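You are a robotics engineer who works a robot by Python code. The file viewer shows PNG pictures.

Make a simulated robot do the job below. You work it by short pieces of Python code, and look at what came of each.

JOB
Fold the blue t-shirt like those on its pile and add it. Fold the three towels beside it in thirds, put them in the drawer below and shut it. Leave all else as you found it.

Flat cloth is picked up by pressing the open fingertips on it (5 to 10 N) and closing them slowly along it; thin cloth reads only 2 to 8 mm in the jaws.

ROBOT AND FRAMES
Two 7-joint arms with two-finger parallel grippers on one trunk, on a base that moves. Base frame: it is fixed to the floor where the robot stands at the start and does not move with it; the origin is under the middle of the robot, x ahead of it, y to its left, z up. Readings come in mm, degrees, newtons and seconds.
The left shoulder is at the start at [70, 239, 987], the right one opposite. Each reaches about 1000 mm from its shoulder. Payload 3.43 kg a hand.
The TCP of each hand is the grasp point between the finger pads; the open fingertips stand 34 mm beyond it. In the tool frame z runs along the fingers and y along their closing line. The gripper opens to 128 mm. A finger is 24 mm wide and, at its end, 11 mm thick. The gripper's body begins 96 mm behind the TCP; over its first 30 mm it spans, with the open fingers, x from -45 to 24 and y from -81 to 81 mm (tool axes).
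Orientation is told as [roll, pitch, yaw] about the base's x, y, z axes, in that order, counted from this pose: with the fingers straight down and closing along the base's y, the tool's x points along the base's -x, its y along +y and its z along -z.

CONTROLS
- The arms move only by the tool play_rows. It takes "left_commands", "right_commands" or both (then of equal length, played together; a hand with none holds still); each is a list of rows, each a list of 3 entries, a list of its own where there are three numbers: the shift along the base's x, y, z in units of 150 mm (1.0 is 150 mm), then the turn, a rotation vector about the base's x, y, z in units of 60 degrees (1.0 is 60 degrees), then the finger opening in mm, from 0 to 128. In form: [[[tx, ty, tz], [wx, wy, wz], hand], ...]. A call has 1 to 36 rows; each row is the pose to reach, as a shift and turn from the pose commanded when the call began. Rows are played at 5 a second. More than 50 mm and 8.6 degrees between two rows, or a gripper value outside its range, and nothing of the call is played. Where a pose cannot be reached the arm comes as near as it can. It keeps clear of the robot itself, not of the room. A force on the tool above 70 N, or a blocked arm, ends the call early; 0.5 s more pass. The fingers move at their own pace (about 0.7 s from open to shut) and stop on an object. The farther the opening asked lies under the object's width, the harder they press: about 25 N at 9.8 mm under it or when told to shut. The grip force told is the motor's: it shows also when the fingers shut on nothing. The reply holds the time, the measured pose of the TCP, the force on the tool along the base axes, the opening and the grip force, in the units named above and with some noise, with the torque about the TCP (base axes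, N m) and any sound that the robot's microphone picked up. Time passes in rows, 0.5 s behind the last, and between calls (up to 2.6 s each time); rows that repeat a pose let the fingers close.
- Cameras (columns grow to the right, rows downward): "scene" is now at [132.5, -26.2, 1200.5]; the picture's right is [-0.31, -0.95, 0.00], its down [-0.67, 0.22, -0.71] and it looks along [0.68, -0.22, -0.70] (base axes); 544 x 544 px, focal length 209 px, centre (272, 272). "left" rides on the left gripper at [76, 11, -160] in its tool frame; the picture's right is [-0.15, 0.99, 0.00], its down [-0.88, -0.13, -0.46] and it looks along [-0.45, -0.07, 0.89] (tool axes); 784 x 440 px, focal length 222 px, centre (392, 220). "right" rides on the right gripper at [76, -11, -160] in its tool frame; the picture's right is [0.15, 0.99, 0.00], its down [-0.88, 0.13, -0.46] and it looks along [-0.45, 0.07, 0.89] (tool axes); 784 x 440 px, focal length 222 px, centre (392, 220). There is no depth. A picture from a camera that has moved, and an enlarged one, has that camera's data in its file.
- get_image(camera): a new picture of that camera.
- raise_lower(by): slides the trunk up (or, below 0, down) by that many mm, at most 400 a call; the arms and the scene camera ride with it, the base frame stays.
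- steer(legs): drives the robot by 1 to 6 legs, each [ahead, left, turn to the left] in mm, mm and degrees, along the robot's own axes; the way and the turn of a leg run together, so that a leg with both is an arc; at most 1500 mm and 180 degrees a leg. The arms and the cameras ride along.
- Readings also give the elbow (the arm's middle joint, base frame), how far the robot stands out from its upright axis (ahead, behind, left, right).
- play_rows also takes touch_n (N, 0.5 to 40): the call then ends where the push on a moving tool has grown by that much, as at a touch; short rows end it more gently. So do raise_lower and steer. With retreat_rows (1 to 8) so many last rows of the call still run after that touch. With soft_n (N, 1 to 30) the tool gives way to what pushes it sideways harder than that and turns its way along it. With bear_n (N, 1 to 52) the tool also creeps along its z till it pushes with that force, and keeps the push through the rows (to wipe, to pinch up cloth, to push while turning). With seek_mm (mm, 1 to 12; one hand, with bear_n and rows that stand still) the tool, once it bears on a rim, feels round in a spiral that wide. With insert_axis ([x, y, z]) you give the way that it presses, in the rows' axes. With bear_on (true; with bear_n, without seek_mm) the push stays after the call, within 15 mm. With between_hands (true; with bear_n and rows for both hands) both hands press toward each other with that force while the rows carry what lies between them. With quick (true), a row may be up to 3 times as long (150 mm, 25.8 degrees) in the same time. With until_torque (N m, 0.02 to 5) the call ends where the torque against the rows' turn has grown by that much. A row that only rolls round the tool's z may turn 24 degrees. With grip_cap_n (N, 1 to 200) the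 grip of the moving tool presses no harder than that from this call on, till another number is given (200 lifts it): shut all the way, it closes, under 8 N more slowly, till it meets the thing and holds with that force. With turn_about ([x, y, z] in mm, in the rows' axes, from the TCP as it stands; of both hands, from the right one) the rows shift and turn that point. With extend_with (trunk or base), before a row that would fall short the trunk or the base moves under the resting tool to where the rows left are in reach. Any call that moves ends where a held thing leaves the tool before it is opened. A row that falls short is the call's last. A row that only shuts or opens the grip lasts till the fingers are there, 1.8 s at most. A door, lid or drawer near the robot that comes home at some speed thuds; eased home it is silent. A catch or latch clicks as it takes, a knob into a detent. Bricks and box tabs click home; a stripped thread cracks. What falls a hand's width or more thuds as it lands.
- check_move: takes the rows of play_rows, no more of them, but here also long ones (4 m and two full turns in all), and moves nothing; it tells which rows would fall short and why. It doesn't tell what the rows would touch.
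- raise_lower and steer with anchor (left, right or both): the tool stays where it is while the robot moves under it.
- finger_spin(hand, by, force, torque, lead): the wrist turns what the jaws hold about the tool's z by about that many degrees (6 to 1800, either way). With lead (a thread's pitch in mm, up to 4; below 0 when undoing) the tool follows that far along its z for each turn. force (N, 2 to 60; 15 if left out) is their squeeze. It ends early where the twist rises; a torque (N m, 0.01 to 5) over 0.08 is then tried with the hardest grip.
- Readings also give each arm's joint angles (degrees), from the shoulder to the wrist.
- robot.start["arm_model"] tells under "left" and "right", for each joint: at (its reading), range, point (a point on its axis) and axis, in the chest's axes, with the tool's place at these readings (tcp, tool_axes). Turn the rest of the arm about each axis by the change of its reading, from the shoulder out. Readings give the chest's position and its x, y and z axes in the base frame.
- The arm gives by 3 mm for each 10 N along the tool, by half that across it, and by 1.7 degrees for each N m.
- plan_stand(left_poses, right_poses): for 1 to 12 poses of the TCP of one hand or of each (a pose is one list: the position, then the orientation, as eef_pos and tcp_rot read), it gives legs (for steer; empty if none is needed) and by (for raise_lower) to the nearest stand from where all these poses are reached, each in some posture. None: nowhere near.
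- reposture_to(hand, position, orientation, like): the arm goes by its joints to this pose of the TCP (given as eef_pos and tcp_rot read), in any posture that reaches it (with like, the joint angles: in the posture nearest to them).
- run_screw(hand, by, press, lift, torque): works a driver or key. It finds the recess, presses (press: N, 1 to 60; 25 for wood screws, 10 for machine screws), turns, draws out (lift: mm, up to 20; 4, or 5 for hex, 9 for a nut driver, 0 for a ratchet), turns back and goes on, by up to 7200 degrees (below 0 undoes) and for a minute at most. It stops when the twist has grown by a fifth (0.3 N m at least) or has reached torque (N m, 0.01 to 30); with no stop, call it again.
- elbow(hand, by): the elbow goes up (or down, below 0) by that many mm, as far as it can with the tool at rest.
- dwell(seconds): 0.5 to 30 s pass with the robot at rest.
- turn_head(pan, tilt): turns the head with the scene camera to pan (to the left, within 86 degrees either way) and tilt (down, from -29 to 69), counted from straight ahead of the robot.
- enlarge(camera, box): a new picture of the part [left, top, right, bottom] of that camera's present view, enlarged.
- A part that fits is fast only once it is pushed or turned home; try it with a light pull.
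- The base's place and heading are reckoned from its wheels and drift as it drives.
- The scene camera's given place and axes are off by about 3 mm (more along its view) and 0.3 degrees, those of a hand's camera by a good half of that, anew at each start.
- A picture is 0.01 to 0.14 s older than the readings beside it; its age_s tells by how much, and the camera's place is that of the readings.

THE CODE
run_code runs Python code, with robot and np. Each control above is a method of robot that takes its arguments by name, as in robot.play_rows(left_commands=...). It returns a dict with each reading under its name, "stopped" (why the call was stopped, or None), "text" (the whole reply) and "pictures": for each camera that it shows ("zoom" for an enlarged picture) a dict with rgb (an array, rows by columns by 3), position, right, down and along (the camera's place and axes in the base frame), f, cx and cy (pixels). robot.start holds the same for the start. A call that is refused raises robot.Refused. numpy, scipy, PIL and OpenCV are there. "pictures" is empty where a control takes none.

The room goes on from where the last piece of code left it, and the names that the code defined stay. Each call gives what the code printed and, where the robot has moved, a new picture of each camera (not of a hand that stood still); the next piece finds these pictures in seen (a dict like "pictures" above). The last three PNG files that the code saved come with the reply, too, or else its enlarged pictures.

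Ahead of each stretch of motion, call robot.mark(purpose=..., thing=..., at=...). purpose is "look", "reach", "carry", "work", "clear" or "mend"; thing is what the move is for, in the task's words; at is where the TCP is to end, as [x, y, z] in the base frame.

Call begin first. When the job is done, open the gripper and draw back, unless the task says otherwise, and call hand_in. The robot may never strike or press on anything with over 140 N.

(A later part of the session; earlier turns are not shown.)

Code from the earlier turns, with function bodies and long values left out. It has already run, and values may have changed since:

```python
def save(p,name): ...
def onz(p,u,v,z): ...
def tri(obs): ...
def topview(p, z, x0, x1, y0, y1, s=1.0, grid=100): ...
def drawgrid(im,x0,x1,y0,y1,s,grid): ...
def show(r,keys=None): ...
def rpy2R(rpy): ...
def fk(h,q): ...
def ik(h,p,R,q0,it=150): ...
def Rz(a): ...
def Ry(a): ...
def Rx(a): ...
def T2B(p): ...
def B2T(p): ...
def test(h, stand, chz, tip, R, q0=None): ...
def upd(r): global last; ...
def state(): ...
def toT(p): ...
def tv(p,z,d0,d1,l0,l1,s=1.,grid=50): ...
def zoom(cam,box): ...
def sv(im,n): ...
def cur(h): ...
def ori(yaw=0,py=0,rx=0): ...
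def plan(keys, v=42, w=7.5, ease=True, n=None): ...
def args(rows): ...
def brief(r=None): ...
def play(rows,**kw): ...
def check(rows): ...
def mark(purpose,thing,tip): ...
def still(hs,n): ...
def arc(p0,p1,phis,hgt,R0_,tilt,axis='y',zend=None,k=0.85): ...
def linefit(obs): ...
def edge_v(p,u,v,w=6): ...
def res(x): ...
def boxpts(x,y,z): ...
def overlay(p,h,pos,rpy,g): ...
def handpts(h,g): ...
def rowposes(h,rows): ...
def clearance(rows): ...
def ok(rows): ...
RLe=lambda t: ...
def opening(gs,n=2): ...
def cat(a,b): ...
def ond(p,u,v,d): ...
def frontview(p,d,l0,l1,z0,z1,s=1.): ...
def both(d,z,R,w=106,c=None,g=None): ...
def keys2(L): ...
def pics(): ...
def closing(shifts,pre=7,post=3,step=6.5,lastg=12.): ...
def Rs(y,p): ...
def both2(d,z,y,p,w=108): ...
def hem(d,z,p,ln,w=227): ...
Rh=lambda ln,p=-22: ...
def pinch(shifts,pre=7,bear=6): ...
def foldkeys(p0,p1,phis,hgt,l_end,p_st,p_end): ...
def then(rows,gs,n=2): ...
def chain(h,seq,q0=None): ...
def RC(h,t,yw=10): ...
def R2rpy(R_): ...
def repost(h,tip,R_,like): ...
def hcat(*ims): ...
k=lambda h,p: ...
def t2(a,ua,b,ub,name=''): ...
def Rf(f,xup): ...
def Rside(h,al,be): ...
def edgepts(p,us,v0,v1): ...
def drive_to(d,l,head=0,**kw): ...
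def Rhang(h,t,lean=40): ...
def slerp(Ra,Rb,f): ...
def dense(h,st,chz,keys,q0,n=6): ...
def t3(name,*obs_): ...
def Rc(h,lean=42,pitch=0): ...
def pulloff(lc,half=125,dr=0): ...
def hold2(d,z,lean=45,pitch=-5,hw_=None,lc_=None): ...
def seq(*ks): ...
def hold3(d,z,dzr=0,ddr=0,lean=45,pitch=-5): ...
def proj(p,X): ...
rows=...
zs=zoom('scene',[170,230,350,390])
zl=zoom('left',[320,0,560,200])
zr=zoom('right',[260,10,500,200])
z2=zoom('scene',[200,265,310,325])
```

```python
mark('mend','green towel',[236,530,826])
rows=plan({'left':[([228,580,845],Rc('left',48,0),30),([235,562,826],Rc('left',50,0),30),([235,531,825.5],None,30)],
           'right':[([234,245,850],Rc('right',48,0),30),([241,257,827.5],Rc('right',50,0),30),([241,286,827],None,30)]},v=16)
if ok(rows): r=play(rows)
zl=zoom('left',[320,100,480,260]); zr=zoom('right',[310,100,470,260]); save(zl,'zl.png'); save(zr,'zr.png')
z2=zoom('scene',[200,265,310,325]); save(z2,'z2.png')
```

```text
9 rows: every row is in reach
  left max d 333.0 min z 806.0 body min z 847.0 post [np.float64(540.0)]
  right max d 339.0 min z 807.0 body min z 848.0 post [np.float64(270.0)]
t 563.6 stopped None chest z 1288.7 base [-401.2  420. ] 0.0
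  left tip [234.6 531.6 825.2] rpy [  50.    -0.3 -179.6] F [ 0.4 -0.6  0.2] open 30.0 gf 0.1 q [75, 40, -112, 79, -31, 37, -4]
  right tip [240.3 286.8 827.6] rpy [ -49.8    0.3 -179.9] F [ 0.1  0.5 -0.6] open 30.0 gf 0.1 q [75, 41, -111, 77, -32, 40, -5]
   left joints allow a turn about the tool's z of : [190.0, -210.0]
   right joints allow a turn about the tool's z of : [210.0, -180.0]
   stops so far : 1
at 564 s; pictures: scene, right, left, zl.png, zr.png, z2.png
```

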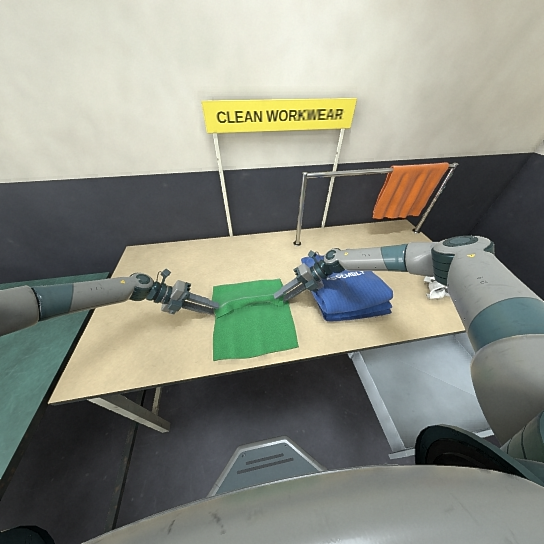

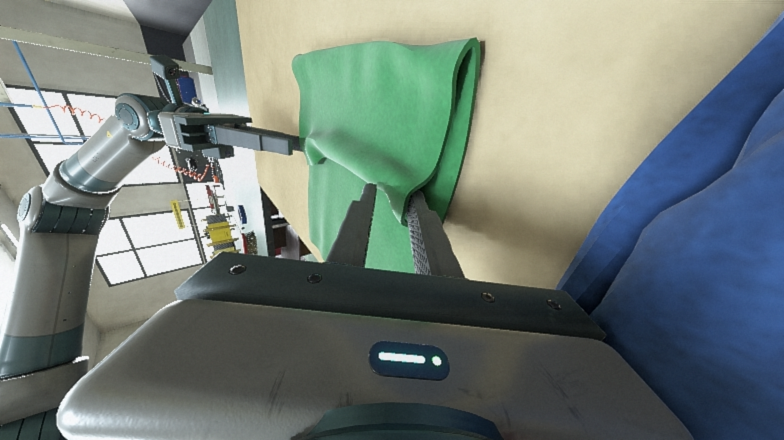

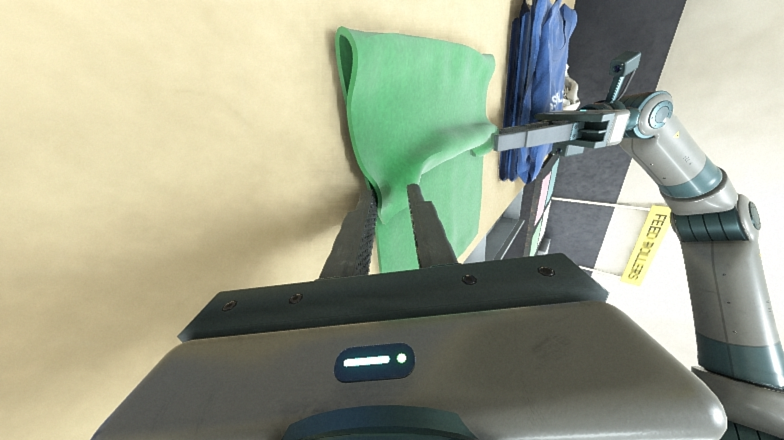

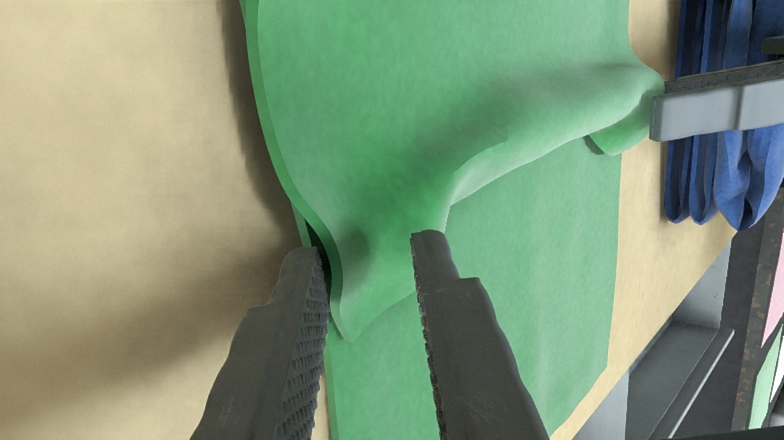

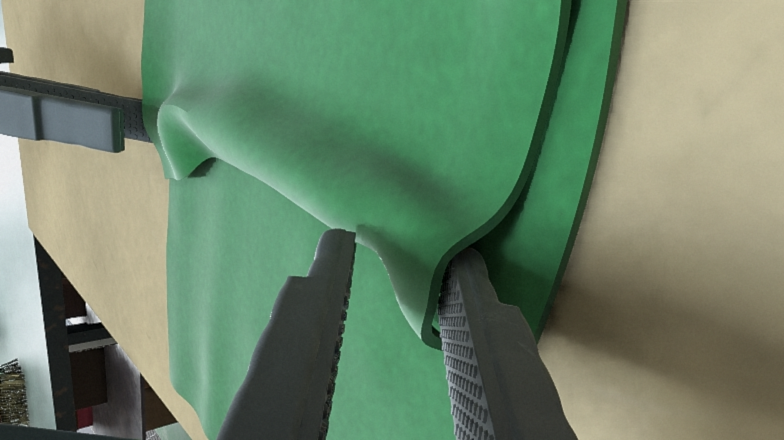

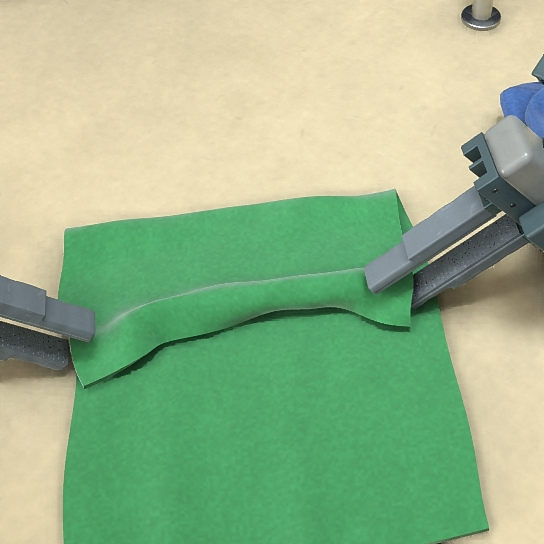

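```python
pl,pr=cur('left')[0],cur('right')[0]
rows=plan({'left':[(pl+[0,-3,-1],None,20)],'right':[(pr+[0,0,-1],None,20)]},n=1,ease=False)
rows=then(rows,0,3)
r=play(rows)
if min(r['left_gripper_width'],r['right_gripper_width'])>1.5:
    pl,pr=cur('left')[0],cur('right')[0]
    rows=plan({'left':[(pl+[-5,4,12],Rc('left',48,6)),(pl+[-12,7,16],Rc('left',46,15))],'right':[(pr+[-7,-4,11],Rc('right',48,6)),(pr+[-16,-8,15],Rc('right',46,15))]},v=8,w=4)
    if ok(rows): r=play(rows)
zl=zoom('left',[320,20,540,240]); zr=zoom('right',[270,20,490,240]); save(zl,'zl.png'); save(zr,'zr.png')
z2=zoom('scene',[200,265,310,325]); save(z2,'z2.png')
```

```text
t 564.6 stopped None chest z 1288.7 base [-401.2  420. ] 0.0
  left tip [234.3 528.6 824.1] rpy [  50.    -0.4 -179.6] F [ 0.2 -0.9  0. ] open 2.3 gf 24.8 q [75, 39, -112, 79, -31, 37, -4]
  right tip [240.5 287.1 826.4] rpy [ -49.8    0.2 -179.8] F [ 0.2  0.5 -0.6] open 3.1 gf 25.1 q [75, 41, -110, 77, -32, 40, -5]
   left_mean force : [0.35, -0.68, 0.09]
   right_mean force : [0.07, 0.28, -0.56]
   left joints allow a turn about the tool's z of : [190.0, -210.0]
   right joints allow a turn about the tool's z of : [210.0, -180.0]
   stops so far : 1
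6 rows: every row is in reach
  left max d 362.0 min z 819.0 body min z 850.0 post [np.float64(547.0)]
  right max d 364.0 min z 821.0 body min z 852.0 post [np.float64(247.0)]
t 566.4 stopped None chest z 1288.7 base [-401.2  420. ] 0.0
  left tip [222.8 534.7 840.7] rpy [ 46.3 -14.9 179.6] F [-0.1 -1.  -0.1] open 2.3 gf 24.4 q [80, 35, -117, 72, -28, 51, 7]
  right tip [224.6 279.  841.6] rpy [ -46.1  -15.1 -179.9] F [ 0.2  1.  -1.4] open 3.1 gf 25.0 q [79, 37, -115, 71, -29, 54, 6]
   left joints allow a turn about the tool's z of : [200.0, -180.0]
   right joints allow a turn about the tool's z of : [190.0, -190.0]
   stops so far : 1
at 566 s; pictures: scene, right, left, zl.png, zr.png, z2.png
```

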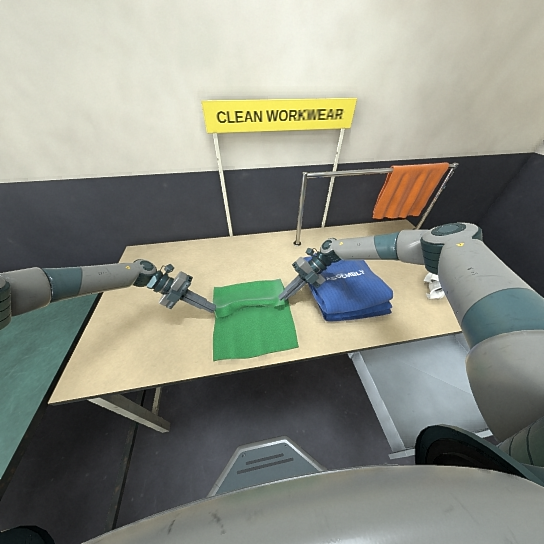

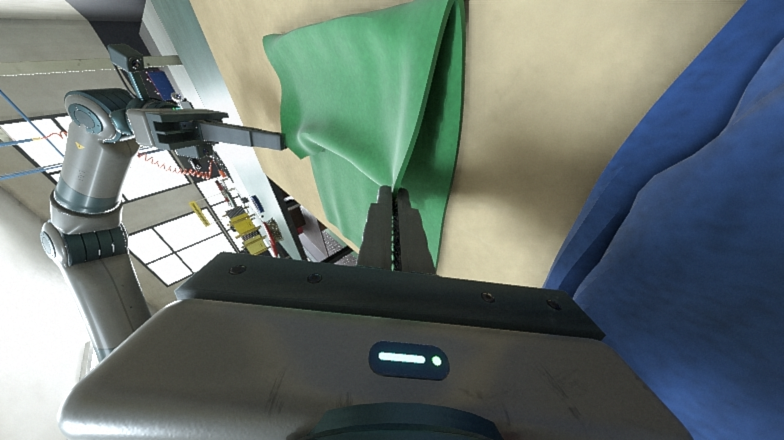

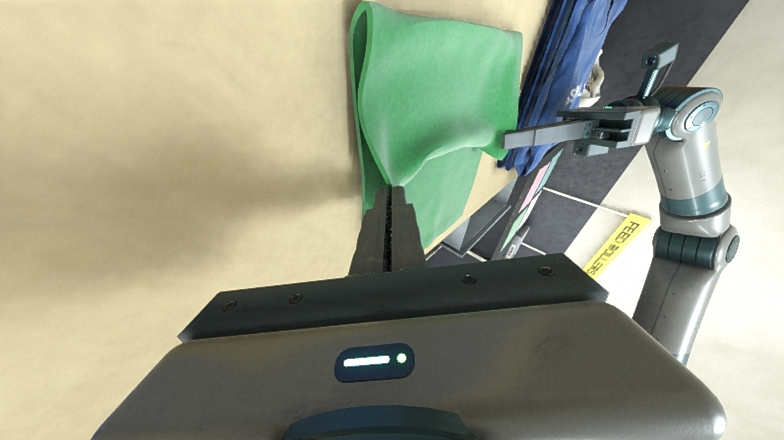

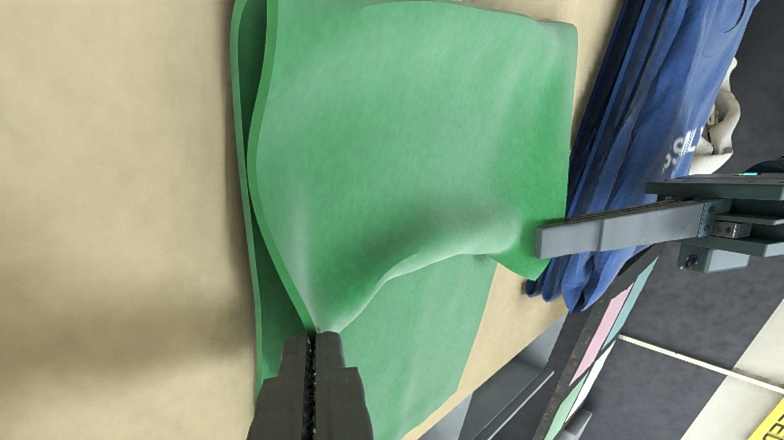

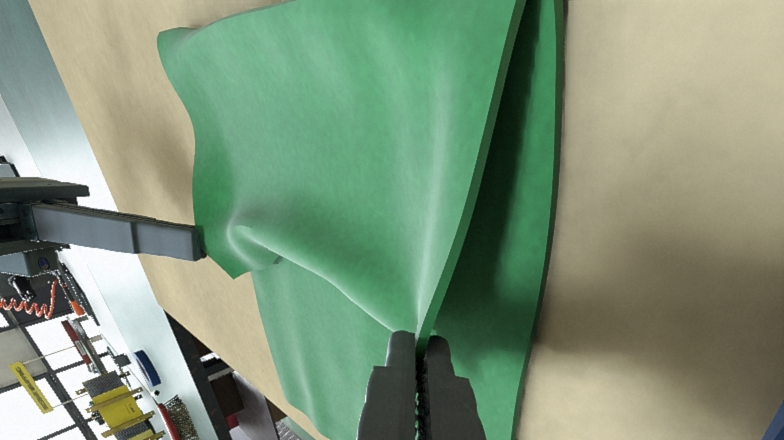

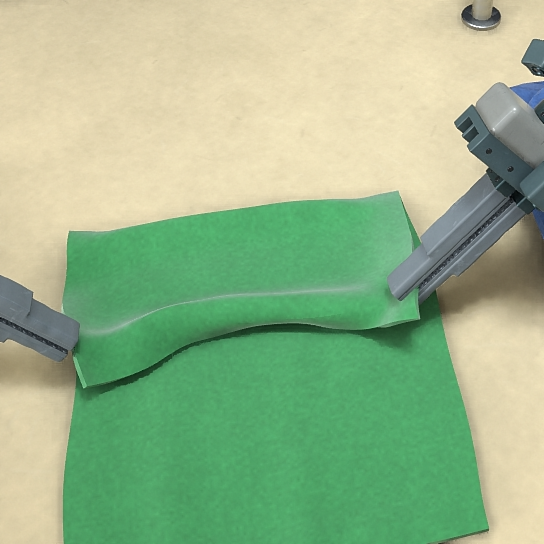

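```python
pl,pr=cur('left')[0],cur('right')[0]
rows=plan({'left':[(pl+[4,2,20],Rc('left',46,18)),(pl+[14,4,42],Rc('left',46,22))],'right':[(pr+[4,-2,20],Rc('right',46,18)),(pr+[14,-4,42],Rc('right',46,22))]},v=12,w=4)
if ok(rows): r=play(rows)
zl=zoom('left',[320,20,540,240]); zr=zoom('right',[270,20,490,240]); save(zl,'zl.png'); save(zr,'zr.png')
z2=zoom('scene',[200,260,310,325]); save(z2,'z2.png')
```

```text
6 rows: every row is in reach
  left max d 392.0 min z 835.0 body min z 869.0 post [np.float64(547.0)]
  right max d 394.0 min z 836.0 body min z 871.0 post [np.float64(216.0)]
t 568.1 stopped None chest z 1288.7 base [-401.2  420. ] 0.0
  left tip [236.8 539.1 882.3] rpy [  45.8  -22.  -179.8] F [ 0.  -1.5 -0.5] open 2.3 gf 24.7 q [83, 33, -116, 67, -26, 61, 12]
  right tip [238.8 274.7 883.3] rpy [-46.2 -21.9 179.8] F [-0.   1.5 -1.5] open 3.1 gf 24.9 q [82, 35, -115, 65, -26, 64, 11]
   left joints allow a turn about the tool's z of : [200.0, -180.0]
   right joints allow a turn about the tool's z of : [180.0, -200.0]
   stops so far : 1
at 568 s; pictures: scene, right, left, zl.png, zr.png, z2.png
```

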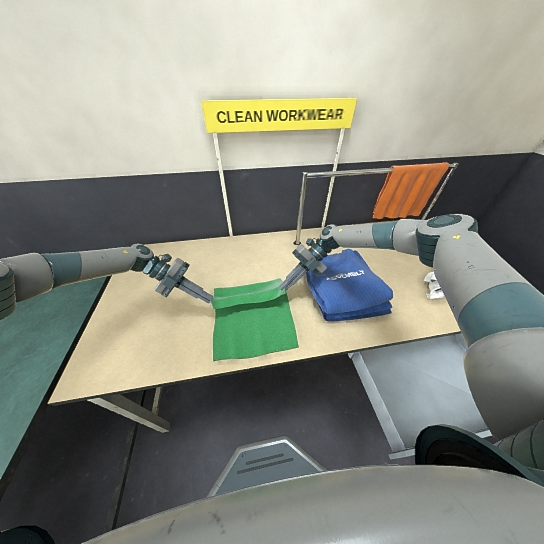

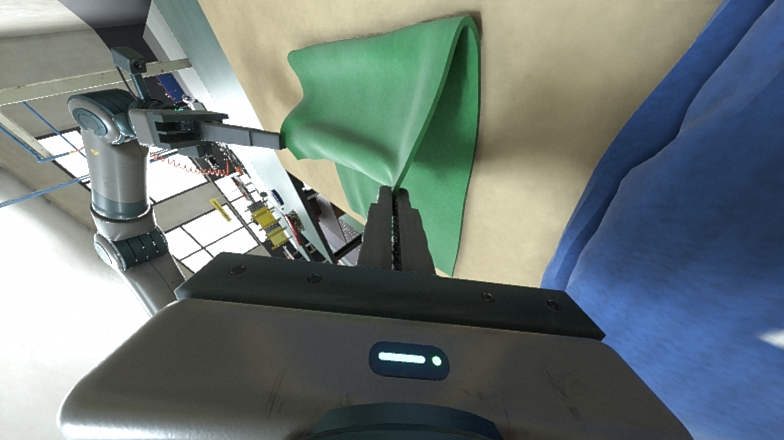

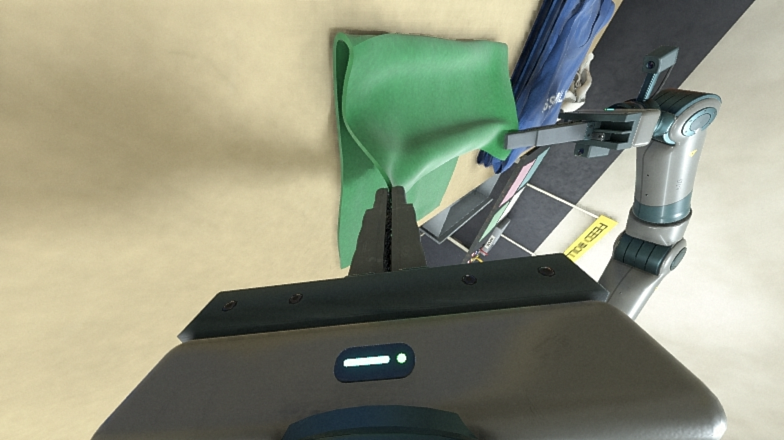

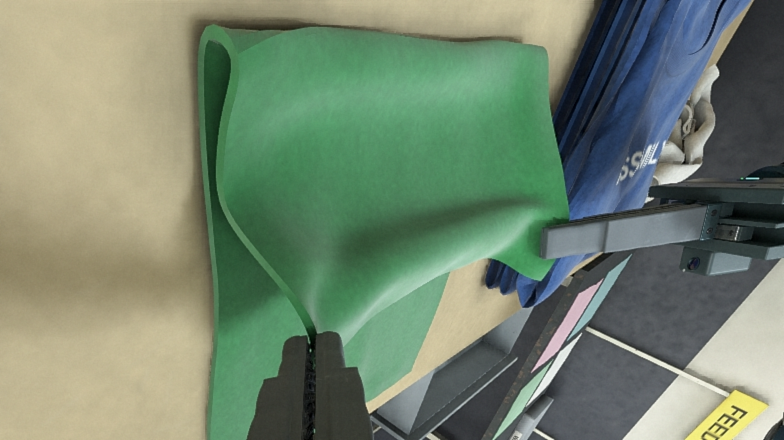

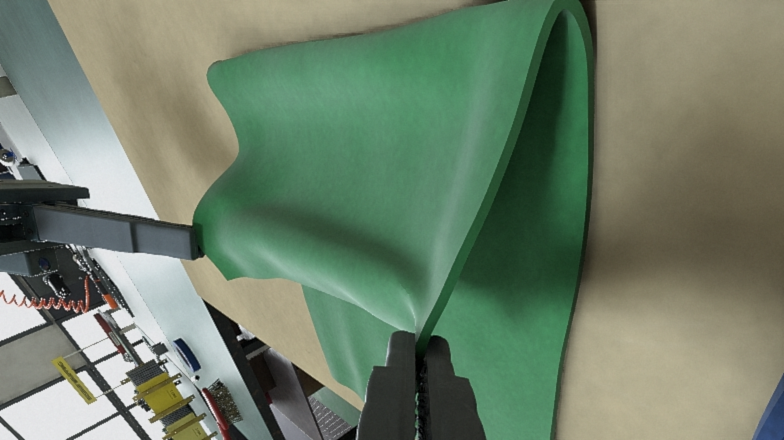

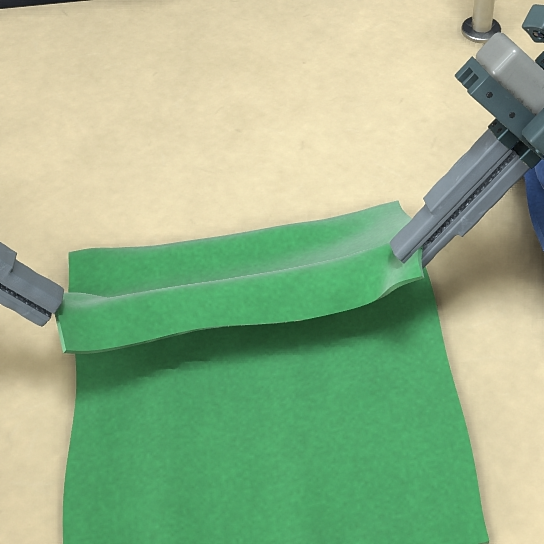

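```python
def kk(d,z,lean,pitch,dl=0,dr=0): return {'left':([d+dl,538.5,z],Rc('left',lean,pitch)),'right':([d+dr,275,z],Rc('right',lean,pitch))}
rows=plan(seq(kk(250,874,45,22,2),kk(222,856,44,20),kk(219,842,43,18),kk(229,824,42,15)),v=12,w=4)
if ok(rows): r=play(rows)
zl=zoom('left',[320,0,560,240]); zr=zoom('right',[250,0,490,240]); save(zl,'zl.png'); save(zr,'zr.png')
z2=zoom('scene',[200,260,310,325]); save(z2,'z2.png')
```

```text
9 rows: every row is in reach
  left max d 409.0 min z 814.0 body min z 858.0 post [np.float64(536.0)]
  right max d 407.0 min z 814.0 body min z 858.0 post [np.float64(204.0)]
t 570.6 stopped None chest z 1288.4 base [-401.2  420. ] 0.0
  left tip [228.9 538.3 824.2] rpy [  41.9  -15.1 -179.8] F [-0.2 -1.5  0.3] open 2.3 gf 24.8 q [81, 32, -119, 70, -30, 51, 9]
  right tip [228.7 275.1 824.2] rpy [-41.9 -14.9 179.9] F [-0.4  1.6 -0.7] open 3.1 gf 25.1 q [80, 35, -118, 70, -32, 53, 8]
   left joints allow a turn about the tool's z of : [200.0, -180.0]
   right joints allow a turn about the tool's z of : [180.0, -190.0]
   stops so far : 1
at 571 s; pictures: scene, right, left, zl.png, zr.png, z2.png
```

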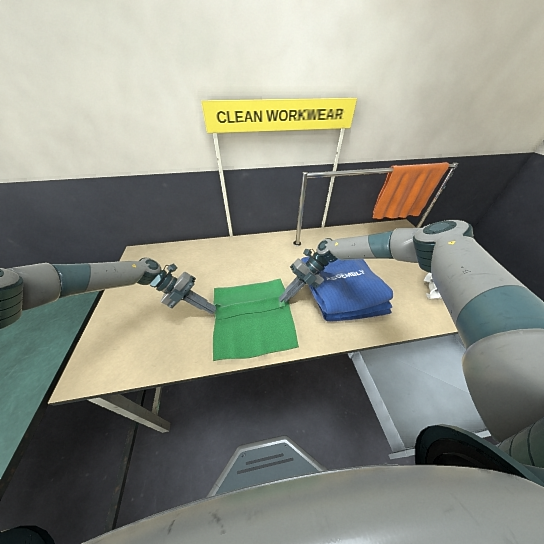

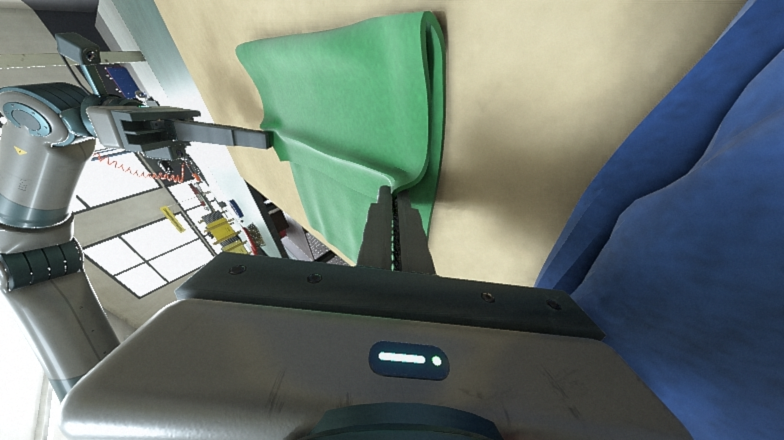

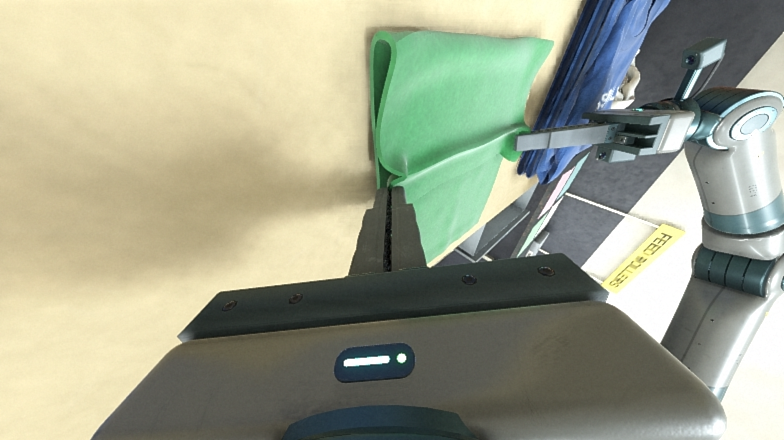

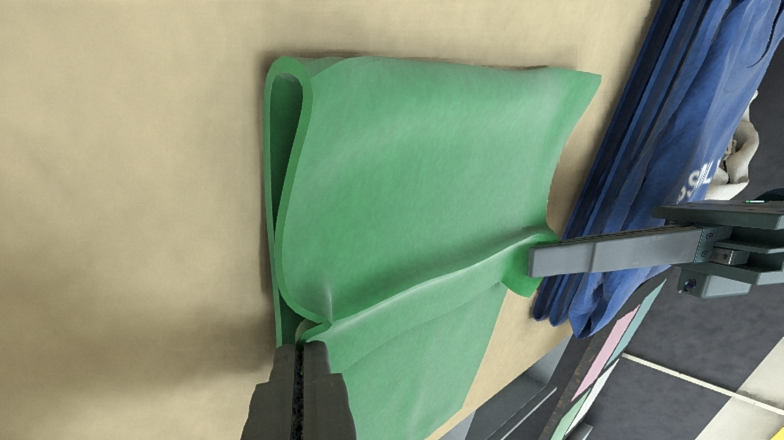

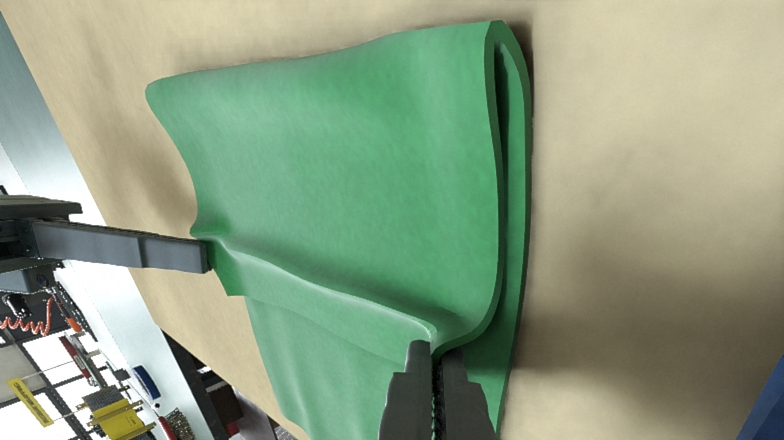

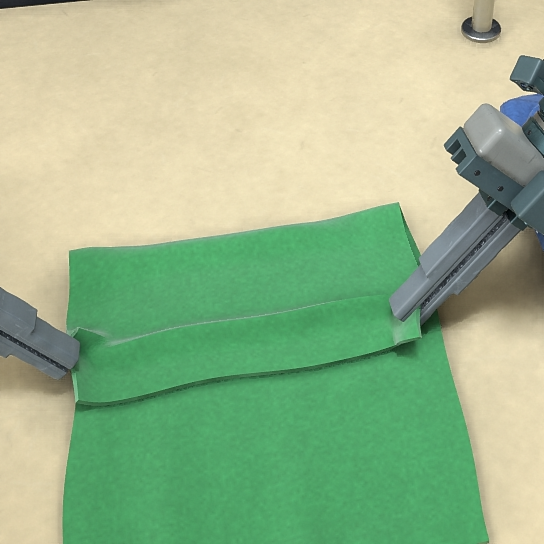

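```python
rows=plan(seq(kk(262,862,43,18),kk(320,910,44,18),kk(358,930,44,18)),v=26,w=5)
rows2=None
if ok(rows):
    r=play(rows)
    rows=plan(seq(kk(318,905,44,20,0,-2),kk(280,862,43,20,0,-3),kk(256,833,42,18,0,-4),kk(243,824,42,15,0,-5)),v=18,w=5)
    if ok(rows): r=play(rows)
zl=zoom('left',[320,0,560,240]); zr=zoom('right',[250,0,490,240]); save(zl,'zl.png'); save(zr,'zr.png')
zs=zoom('scene',[170,230,350,390]); sv(tv(zs,812,-20,420,200,620,2),'top.png')
```

```text
8 rows: left hand would fall short: row 8 (row 8: the arm is stretched; short by 4.0 mm and 0.0 degrees; the last pose is in reach with the trunk moved by -50.0 mm; with extend_with the robot looks for a place from which the rows are in reach)
right hand would fall short: row 8 (row 8: the arm is stretched; short by 7.0 mm and 0.0 degrees; the last pose is in reach with the trunk moved by -50.0 mm; with extend_with the robot looks for a place from which the rows are in reach)
  left max d 506.0 min z 825.0 body min z 868.0 post [np.float64(479.0)]
  right max d 506.0 min z 825.0 body min z 868.0 post [np.float64(107.0)]
at 571 s; pictures: scene, zl.png, zr.png, top.png
```

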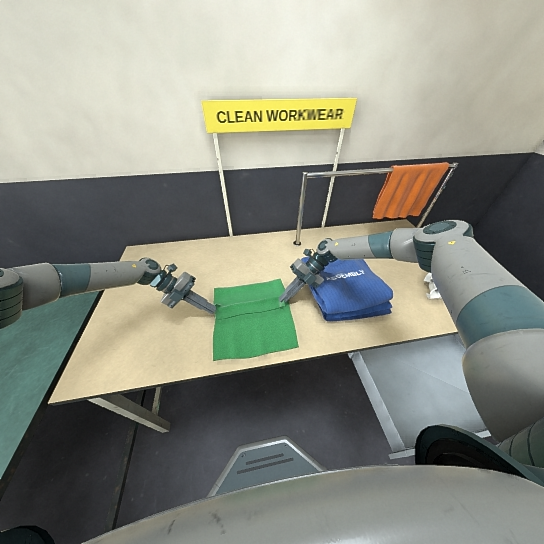

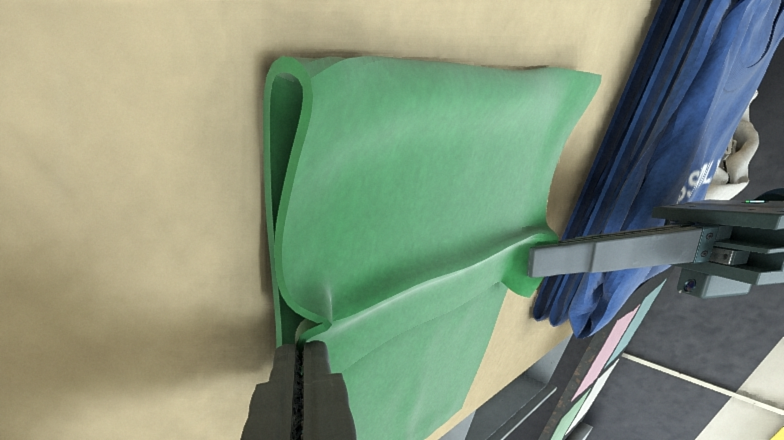

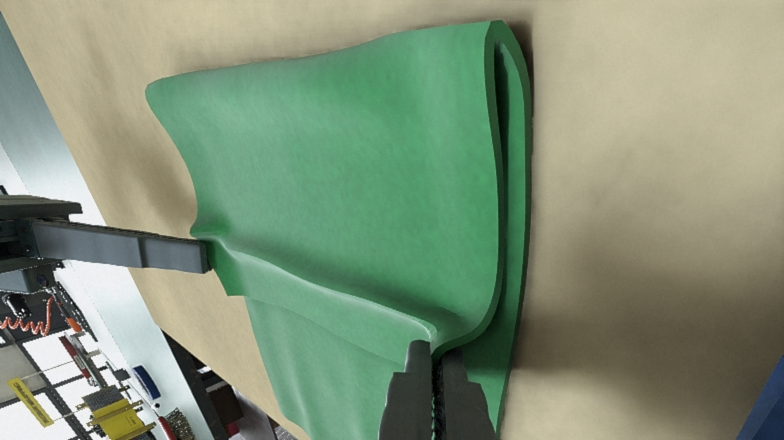

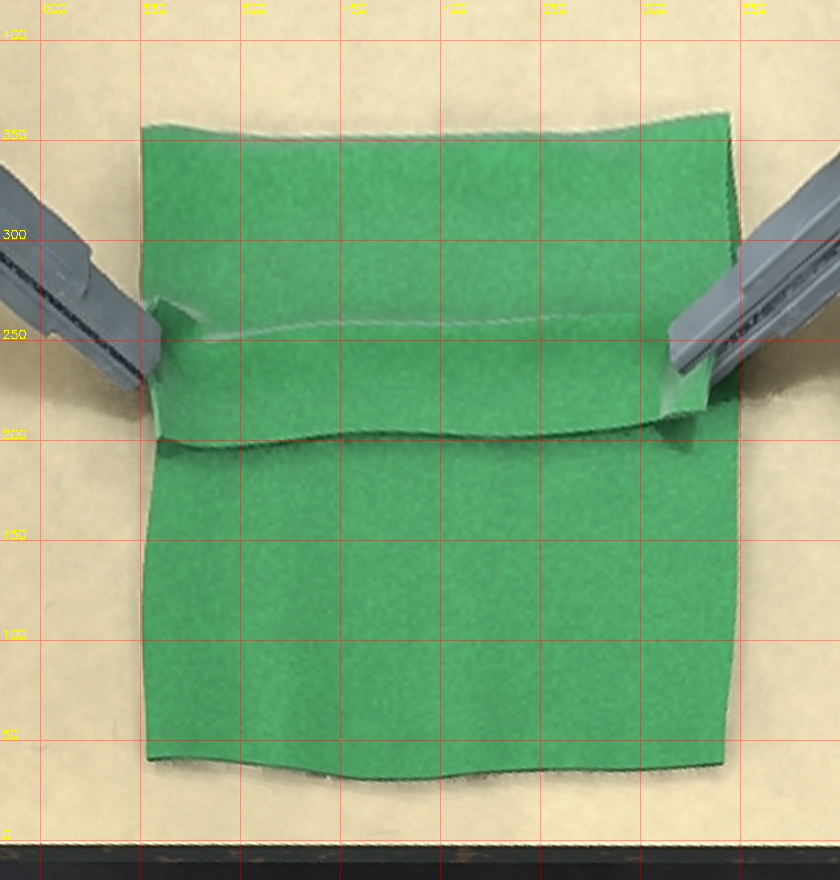

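```python
rows=plan(seq(kk(262,862,43,12),kk(318,910,44,6),kk(352,932,44,2)),v=26,w=5)
if ok(rows):
    r=play(rows)
    rows=plan(seq(kk(316,905,44,10,0,0),kk(277,862,43,18,0,0),kk(252,833,42,18,0,-1),kk(239,824,42,15,0,-2)),v=18,w=5)
    if ok(rows): r=play(rows)
zl=zoom('left',[320,0,560,240]); zr=zoom('right',[250,0,490,240]); save(zl,'zl.png'); save(zr,'zr.png')
zs=zoom('scene',[170,230,350,390]); sv(tv(zs,812,-20,420,200,620,2),'top.png')
```

```text
8 rows: every row is in reach
  left max d 456.0 min z 825.0 body min z 869.0 post [np.float64(483.0)]
  right max d 456.0 min z 825.0 body min z 869.0 post [np.float64(154.0)]
t 572.9 stopped None chest z 1290.1 base [-401.2  420. ] 0.0
  left tip [352.4 538.2 931.4] rpy [ 44.2  -2.2 179.8] F [ 0.3 -1.3 -0.4] open 2.3 gf 25.4 q [86, 28, -112, 56, -30, 58, 3]
  right tip [352.9 275.2 931.5] rpy [ -43.9   -1.9 -179.8] F [-0.3  1.3 -1. ] open 3.1 gf 24.9 q [86, 30, -113, 55, -30, 59, 1]
   left joints allow a turn about the tool's z of : [190.0, -180.0]
   right joints allow a turn about the tool's z of : [190.0, -180.0]
   stops so far : 1
11 rows: every row is in reach
  left max d 455.0 min z 814.0 body min z 858.0 post [np.float64(487.0)]
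  right max d 454.0 min z 814.0 body min z 858.0 post [np.float64(156.0)]
t 576.1 stopped None chest z 1288.7 base [-401.2  420. ] 0.0
  left tip [238.4 539.2 824.8] rpy [  42.   -15.2 -180. ] F [ 0.6 -1.   0. ] open 2.3 gf 24.9 q [80, 32, -118, 67, -30, 53, 9]
  right tip [236.1 274.7 824.2] rpy [-41.9 -15.1 179.9] F [ 0.6  1.3 -0.8] open 3.1 gf 25.4 q [79, 34, -117, 67, -32, 55, 8]
   left joints allow a turn about the tool's z of : [190.0, -180.0]
   right joints allow a turn about the tool's z of : [180.0, -190.0]
   stops so far : 1
at 576 s; pictures: scene, right, left, zl.png, zr.png, top.png
```

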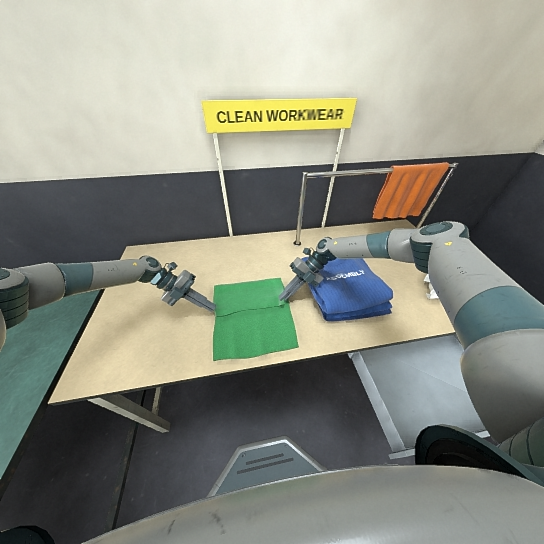

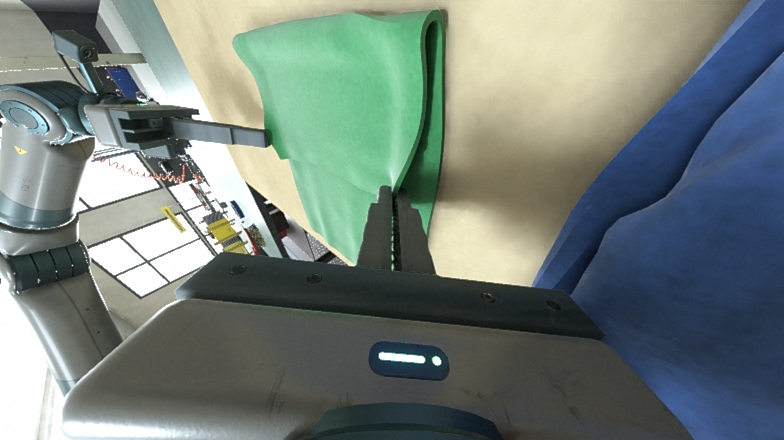

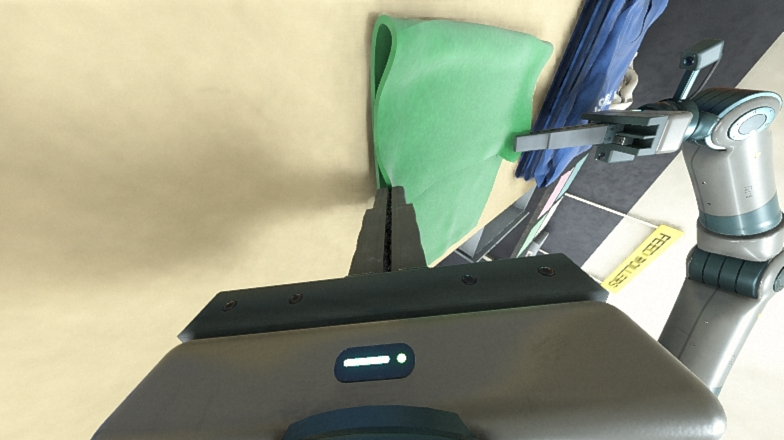

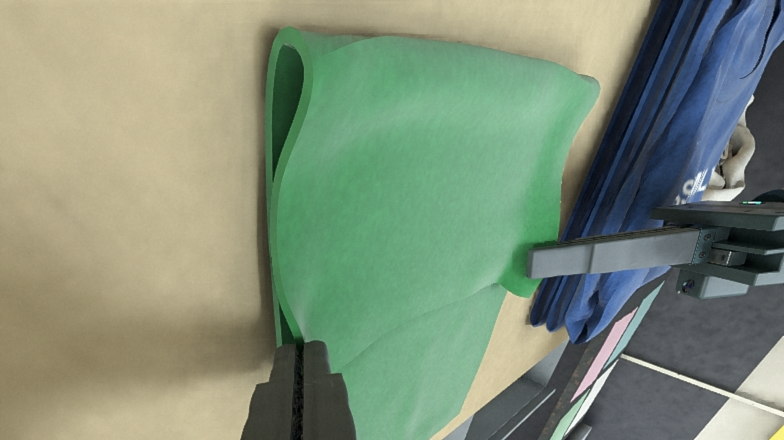

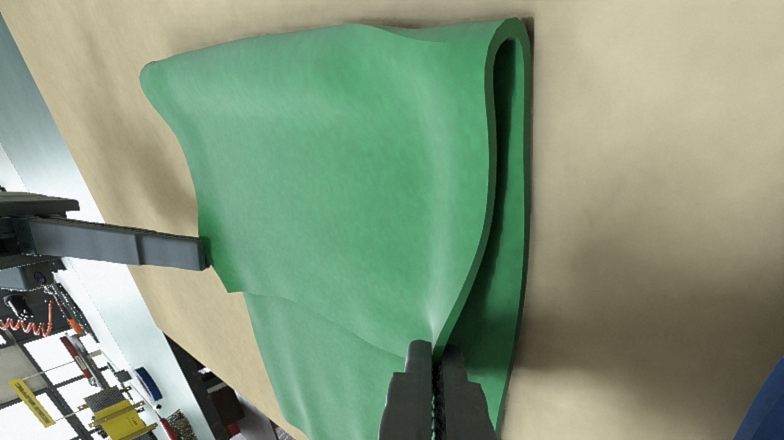

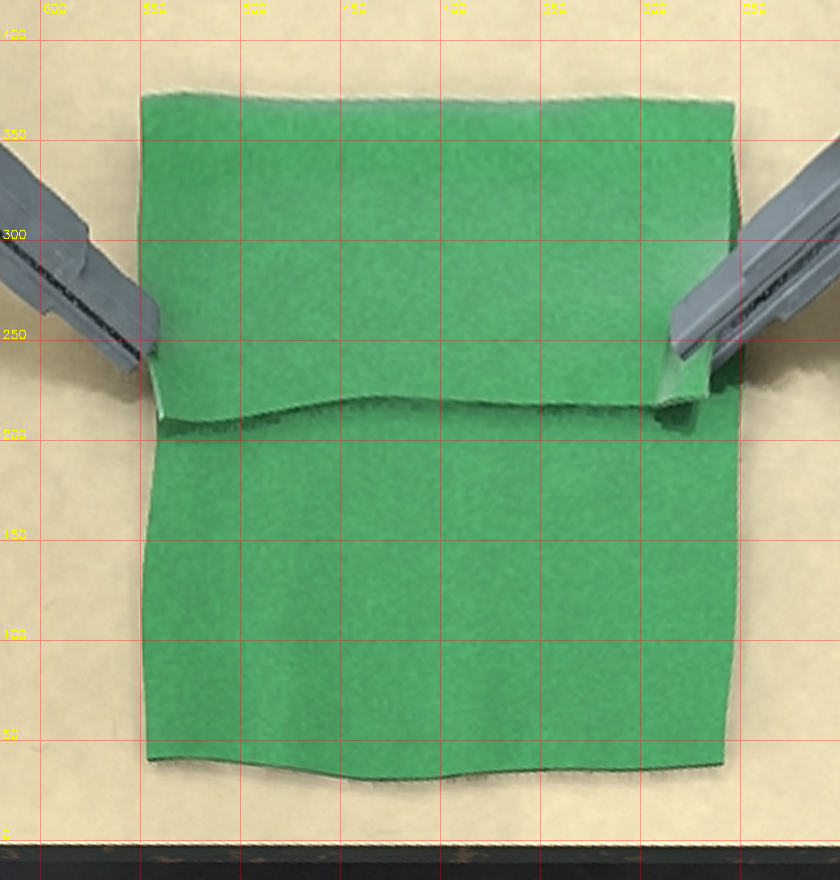

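```python
RIL,RIR=ori(90),ori(-90)   # closing along d, cameras on the inner side
pl,pr=cur('left')[0],cur('right')[0]; Rl,Rr=cur('left')[1],cur('right')[1]
mark('clear','green towel',[200,570,870])
rows=plan({'left':[(pl+[0,3,3],None,22)],'right':[(pr+[0,-3,3],None,22)]},n=1,ease=False)
rows=then(rows,22,1)
r=play(rows)
mark('reach','green towel',[56,533,803])
rows=plan({'left':[(pl+[0,24,14],None,22),(pl+[-40,36,50],slerp(Rl,RIL,.15),26),([100,545,880],slerp(Rl,RIL,.7),32),([58,533,848],RIL,34)],
           'right':[(pr+[0,-26,16],None,22),(pr+[-40,-34,52],slerp(Rr,RIR,.15),26),([100,258,880],slerp(Rr,RIR,.7),32),([57,270,848],RIR,34)]},v=30,w=8)
if ok(rows): r=play(rows)
P=pics()
sv(hcat(tv(P['left'],804,0,130,460,600,4,25),tv(P['right'],804,0,130,210,350,4,25)),'top2.png')
zs=zoom('scene',[170,230,350,390]); sv(tv(zs,808,-20,420,200,620,2),'top.png')
```

```text
t 576.7 stopped None chest z 1288.7 base [-401.2  420. ] 0.0
  left tip [239.  542.4 827.5] rpy [  42.   -15.2 -179.9] F [ 0.3 -1.   0.1] open 22.2 gf 0.0 q [80, 32, -118, 67, -30, 54, 9]
  right tip [236.6 271.7 826.9] rpy [-41.9 -15.2 179.9] F [ 0.3  1.2 -1.1] open 22.2 gf 0.1 q [79, 34, -116, 67, -32, 55, 8]
   left joints allow a turn about the tool's z of : [190.0, -180.0]
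   right joints allow a turn about the tool's z of : [180.0, -190.0]
   stops so far : 1
16 rows: every row is in reach
  left max d 381.0 min z 815.0 body min z 867.0 post [np.float64(553.0)]
  right max d 379.0 min z 816.0 body min z 868.0 post [np.float64(231.0)]
t 580.6 stopped None chest z 1288.8 base [-401.2  420. ] 0.0
  left tip [ 57.7 532.5 848.1] rpy [-0.2  0.2 89.9] F [-0.4 -0.1 -0.1] open 34.3 gf 0.1 q [95, 25, -127, 122, -106, 58, 10]
  right tip [ 56.3 270.3 848.7] rpy [  0.1   0.1 -89.8] F [ 0.6  0.5 -0.2] open 33.9 gf 0.0 q [94, 31, -127, 124, -108, 60, 6]
   left joints allow a turn about the tool's z of : [190.0, -170.0]
   right joints allow a turn about the tool's z of : [180.0, -180.0]
   stops so far : 1
at 581 s; pictures: scene, right, left, top2.png, top.png
```

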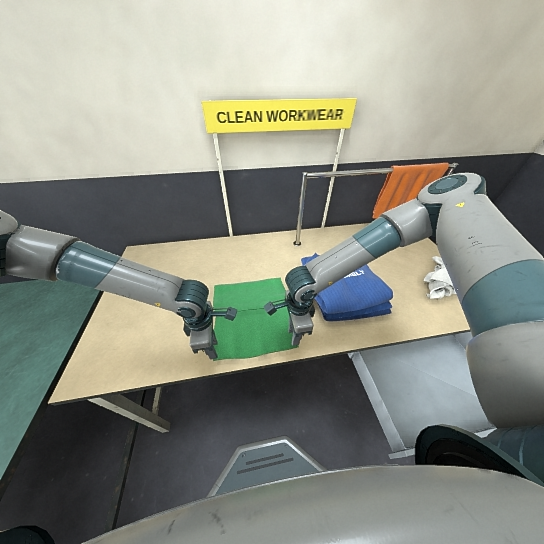

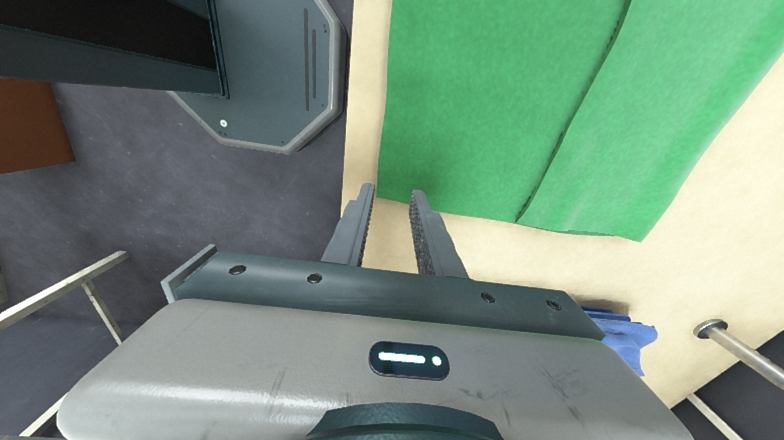

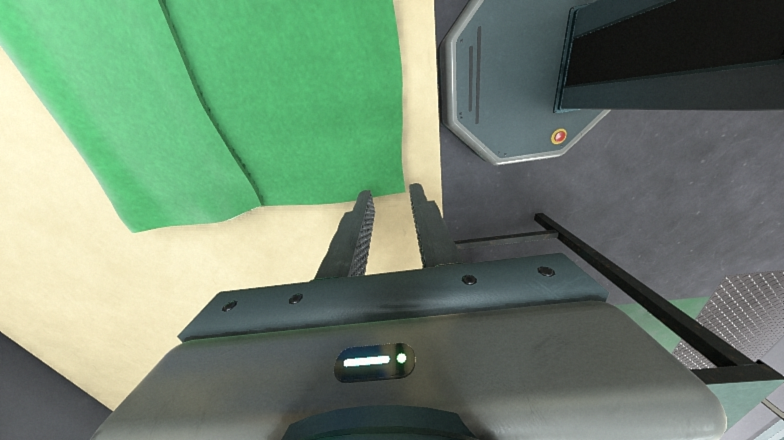

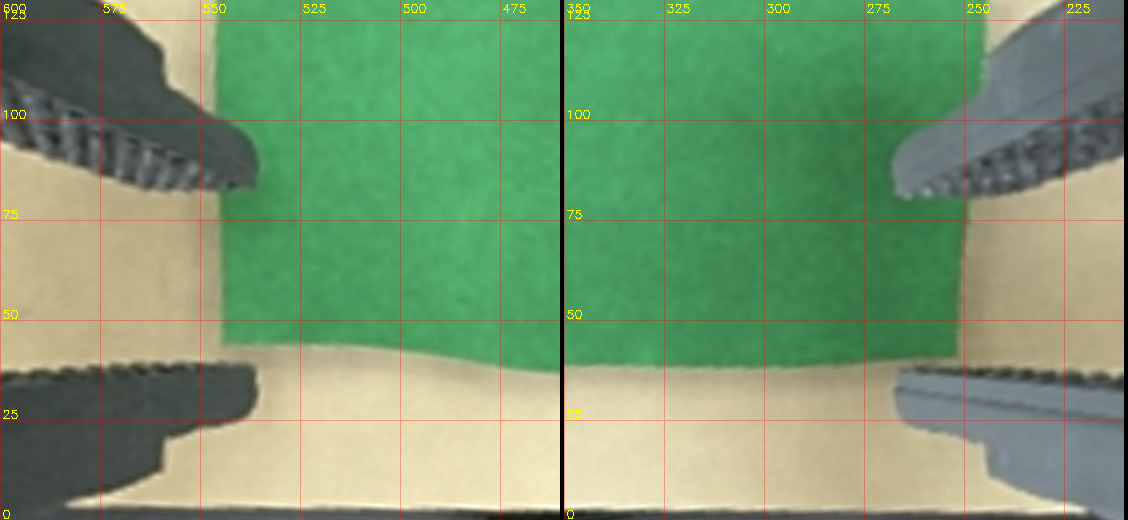

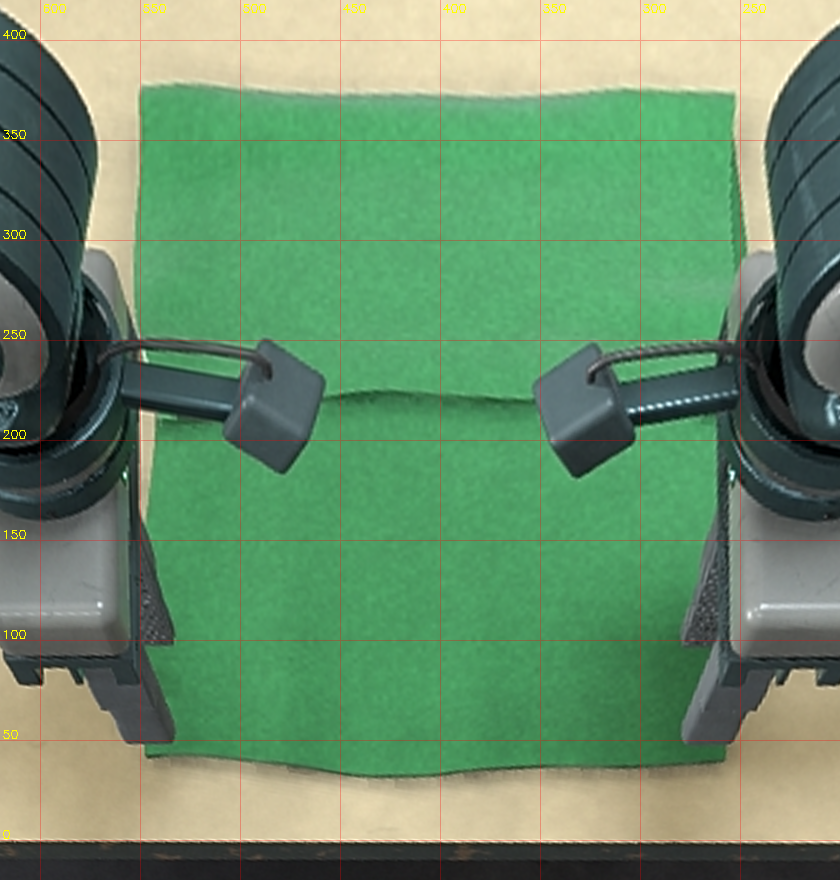

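```python
rows=plan({'left':[([63,530,811],RIL,30)],'right':[([59,266,811],RIR,30)]},v=18)
for h in rows:
    for x in rows[h]: x[2]=30.
if ok(rows):
    r=play(rows)
    r=pinch({'left':[0,0,0],'right':[0,0,0]},pre=6,bear=7)
zl=zoom('left',[320,120,480,260]); zr=zoom('right',[310,120,470,260]); save(zl,'zl.png'); save(zr,'zr.png')
```

```text
4 rows: every row is in reach
  left max d 144.0 min z 811.0 body min z 905.0 post [np.float64(607.0)]
  right max d 140.0 min z 811.0 body min z 905.0 post [np.float64(481.0)]
t 581.8 stopped None chest z 1289.0 base [-401.2  420. ] 0.0
  left tip [ 63.1 529.5 811.3] rpy [ 0.1  0.1 89.9] F [-0.2  0.4  0.3] open 30.4 gf 0.1 q [89, 25, -125, 118, -109, 59, 8]
  right tip [ 58.9 265.6 811. ] rpy [ -0.1   0.1 -89.8] F [0.2 0.1 0. ] open 30.0 gf 0.0 q [88, 32, -125, 120, -111, 60, 4]
   left joints allow a turn about the tool's z of : [190.0, -190.0]
   right joints allow a turn about the tool's z of : [180.0, -180.0]
   stops so far : 1
t 585.2 stopped None chest z 1289.0 base [-401.2  420. ] 0.0
  left tip [ 63.3 529.4 803.8] rpy [ 0.2  0.3 89.9] F [-0.  -0.5  6.8] open 10.5 gf 22.7 q [88, 25, -125, 117, -110, 59, 7]
  right tip [ 60.  266.1 803.7] rpy [  0.    0.3 -89.8] F [1.1 1.5 6.9] open 0.0 gf 19.4 q [87, 32, -125, 119, -112, 60, 4]
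   left_mean force : [0.43, 0.14, 5.28]
   right_mean force : [0.4, 0.39, 5.18]
   left joints allow a turn about the tool's z of : [190.0, -200.0]
   right joints allow a turn about the tool's z of : [180.0, -180.0]
   stops so far : 1
at 585 s; pictures: scene, right, left, zl.png, zr.png
```

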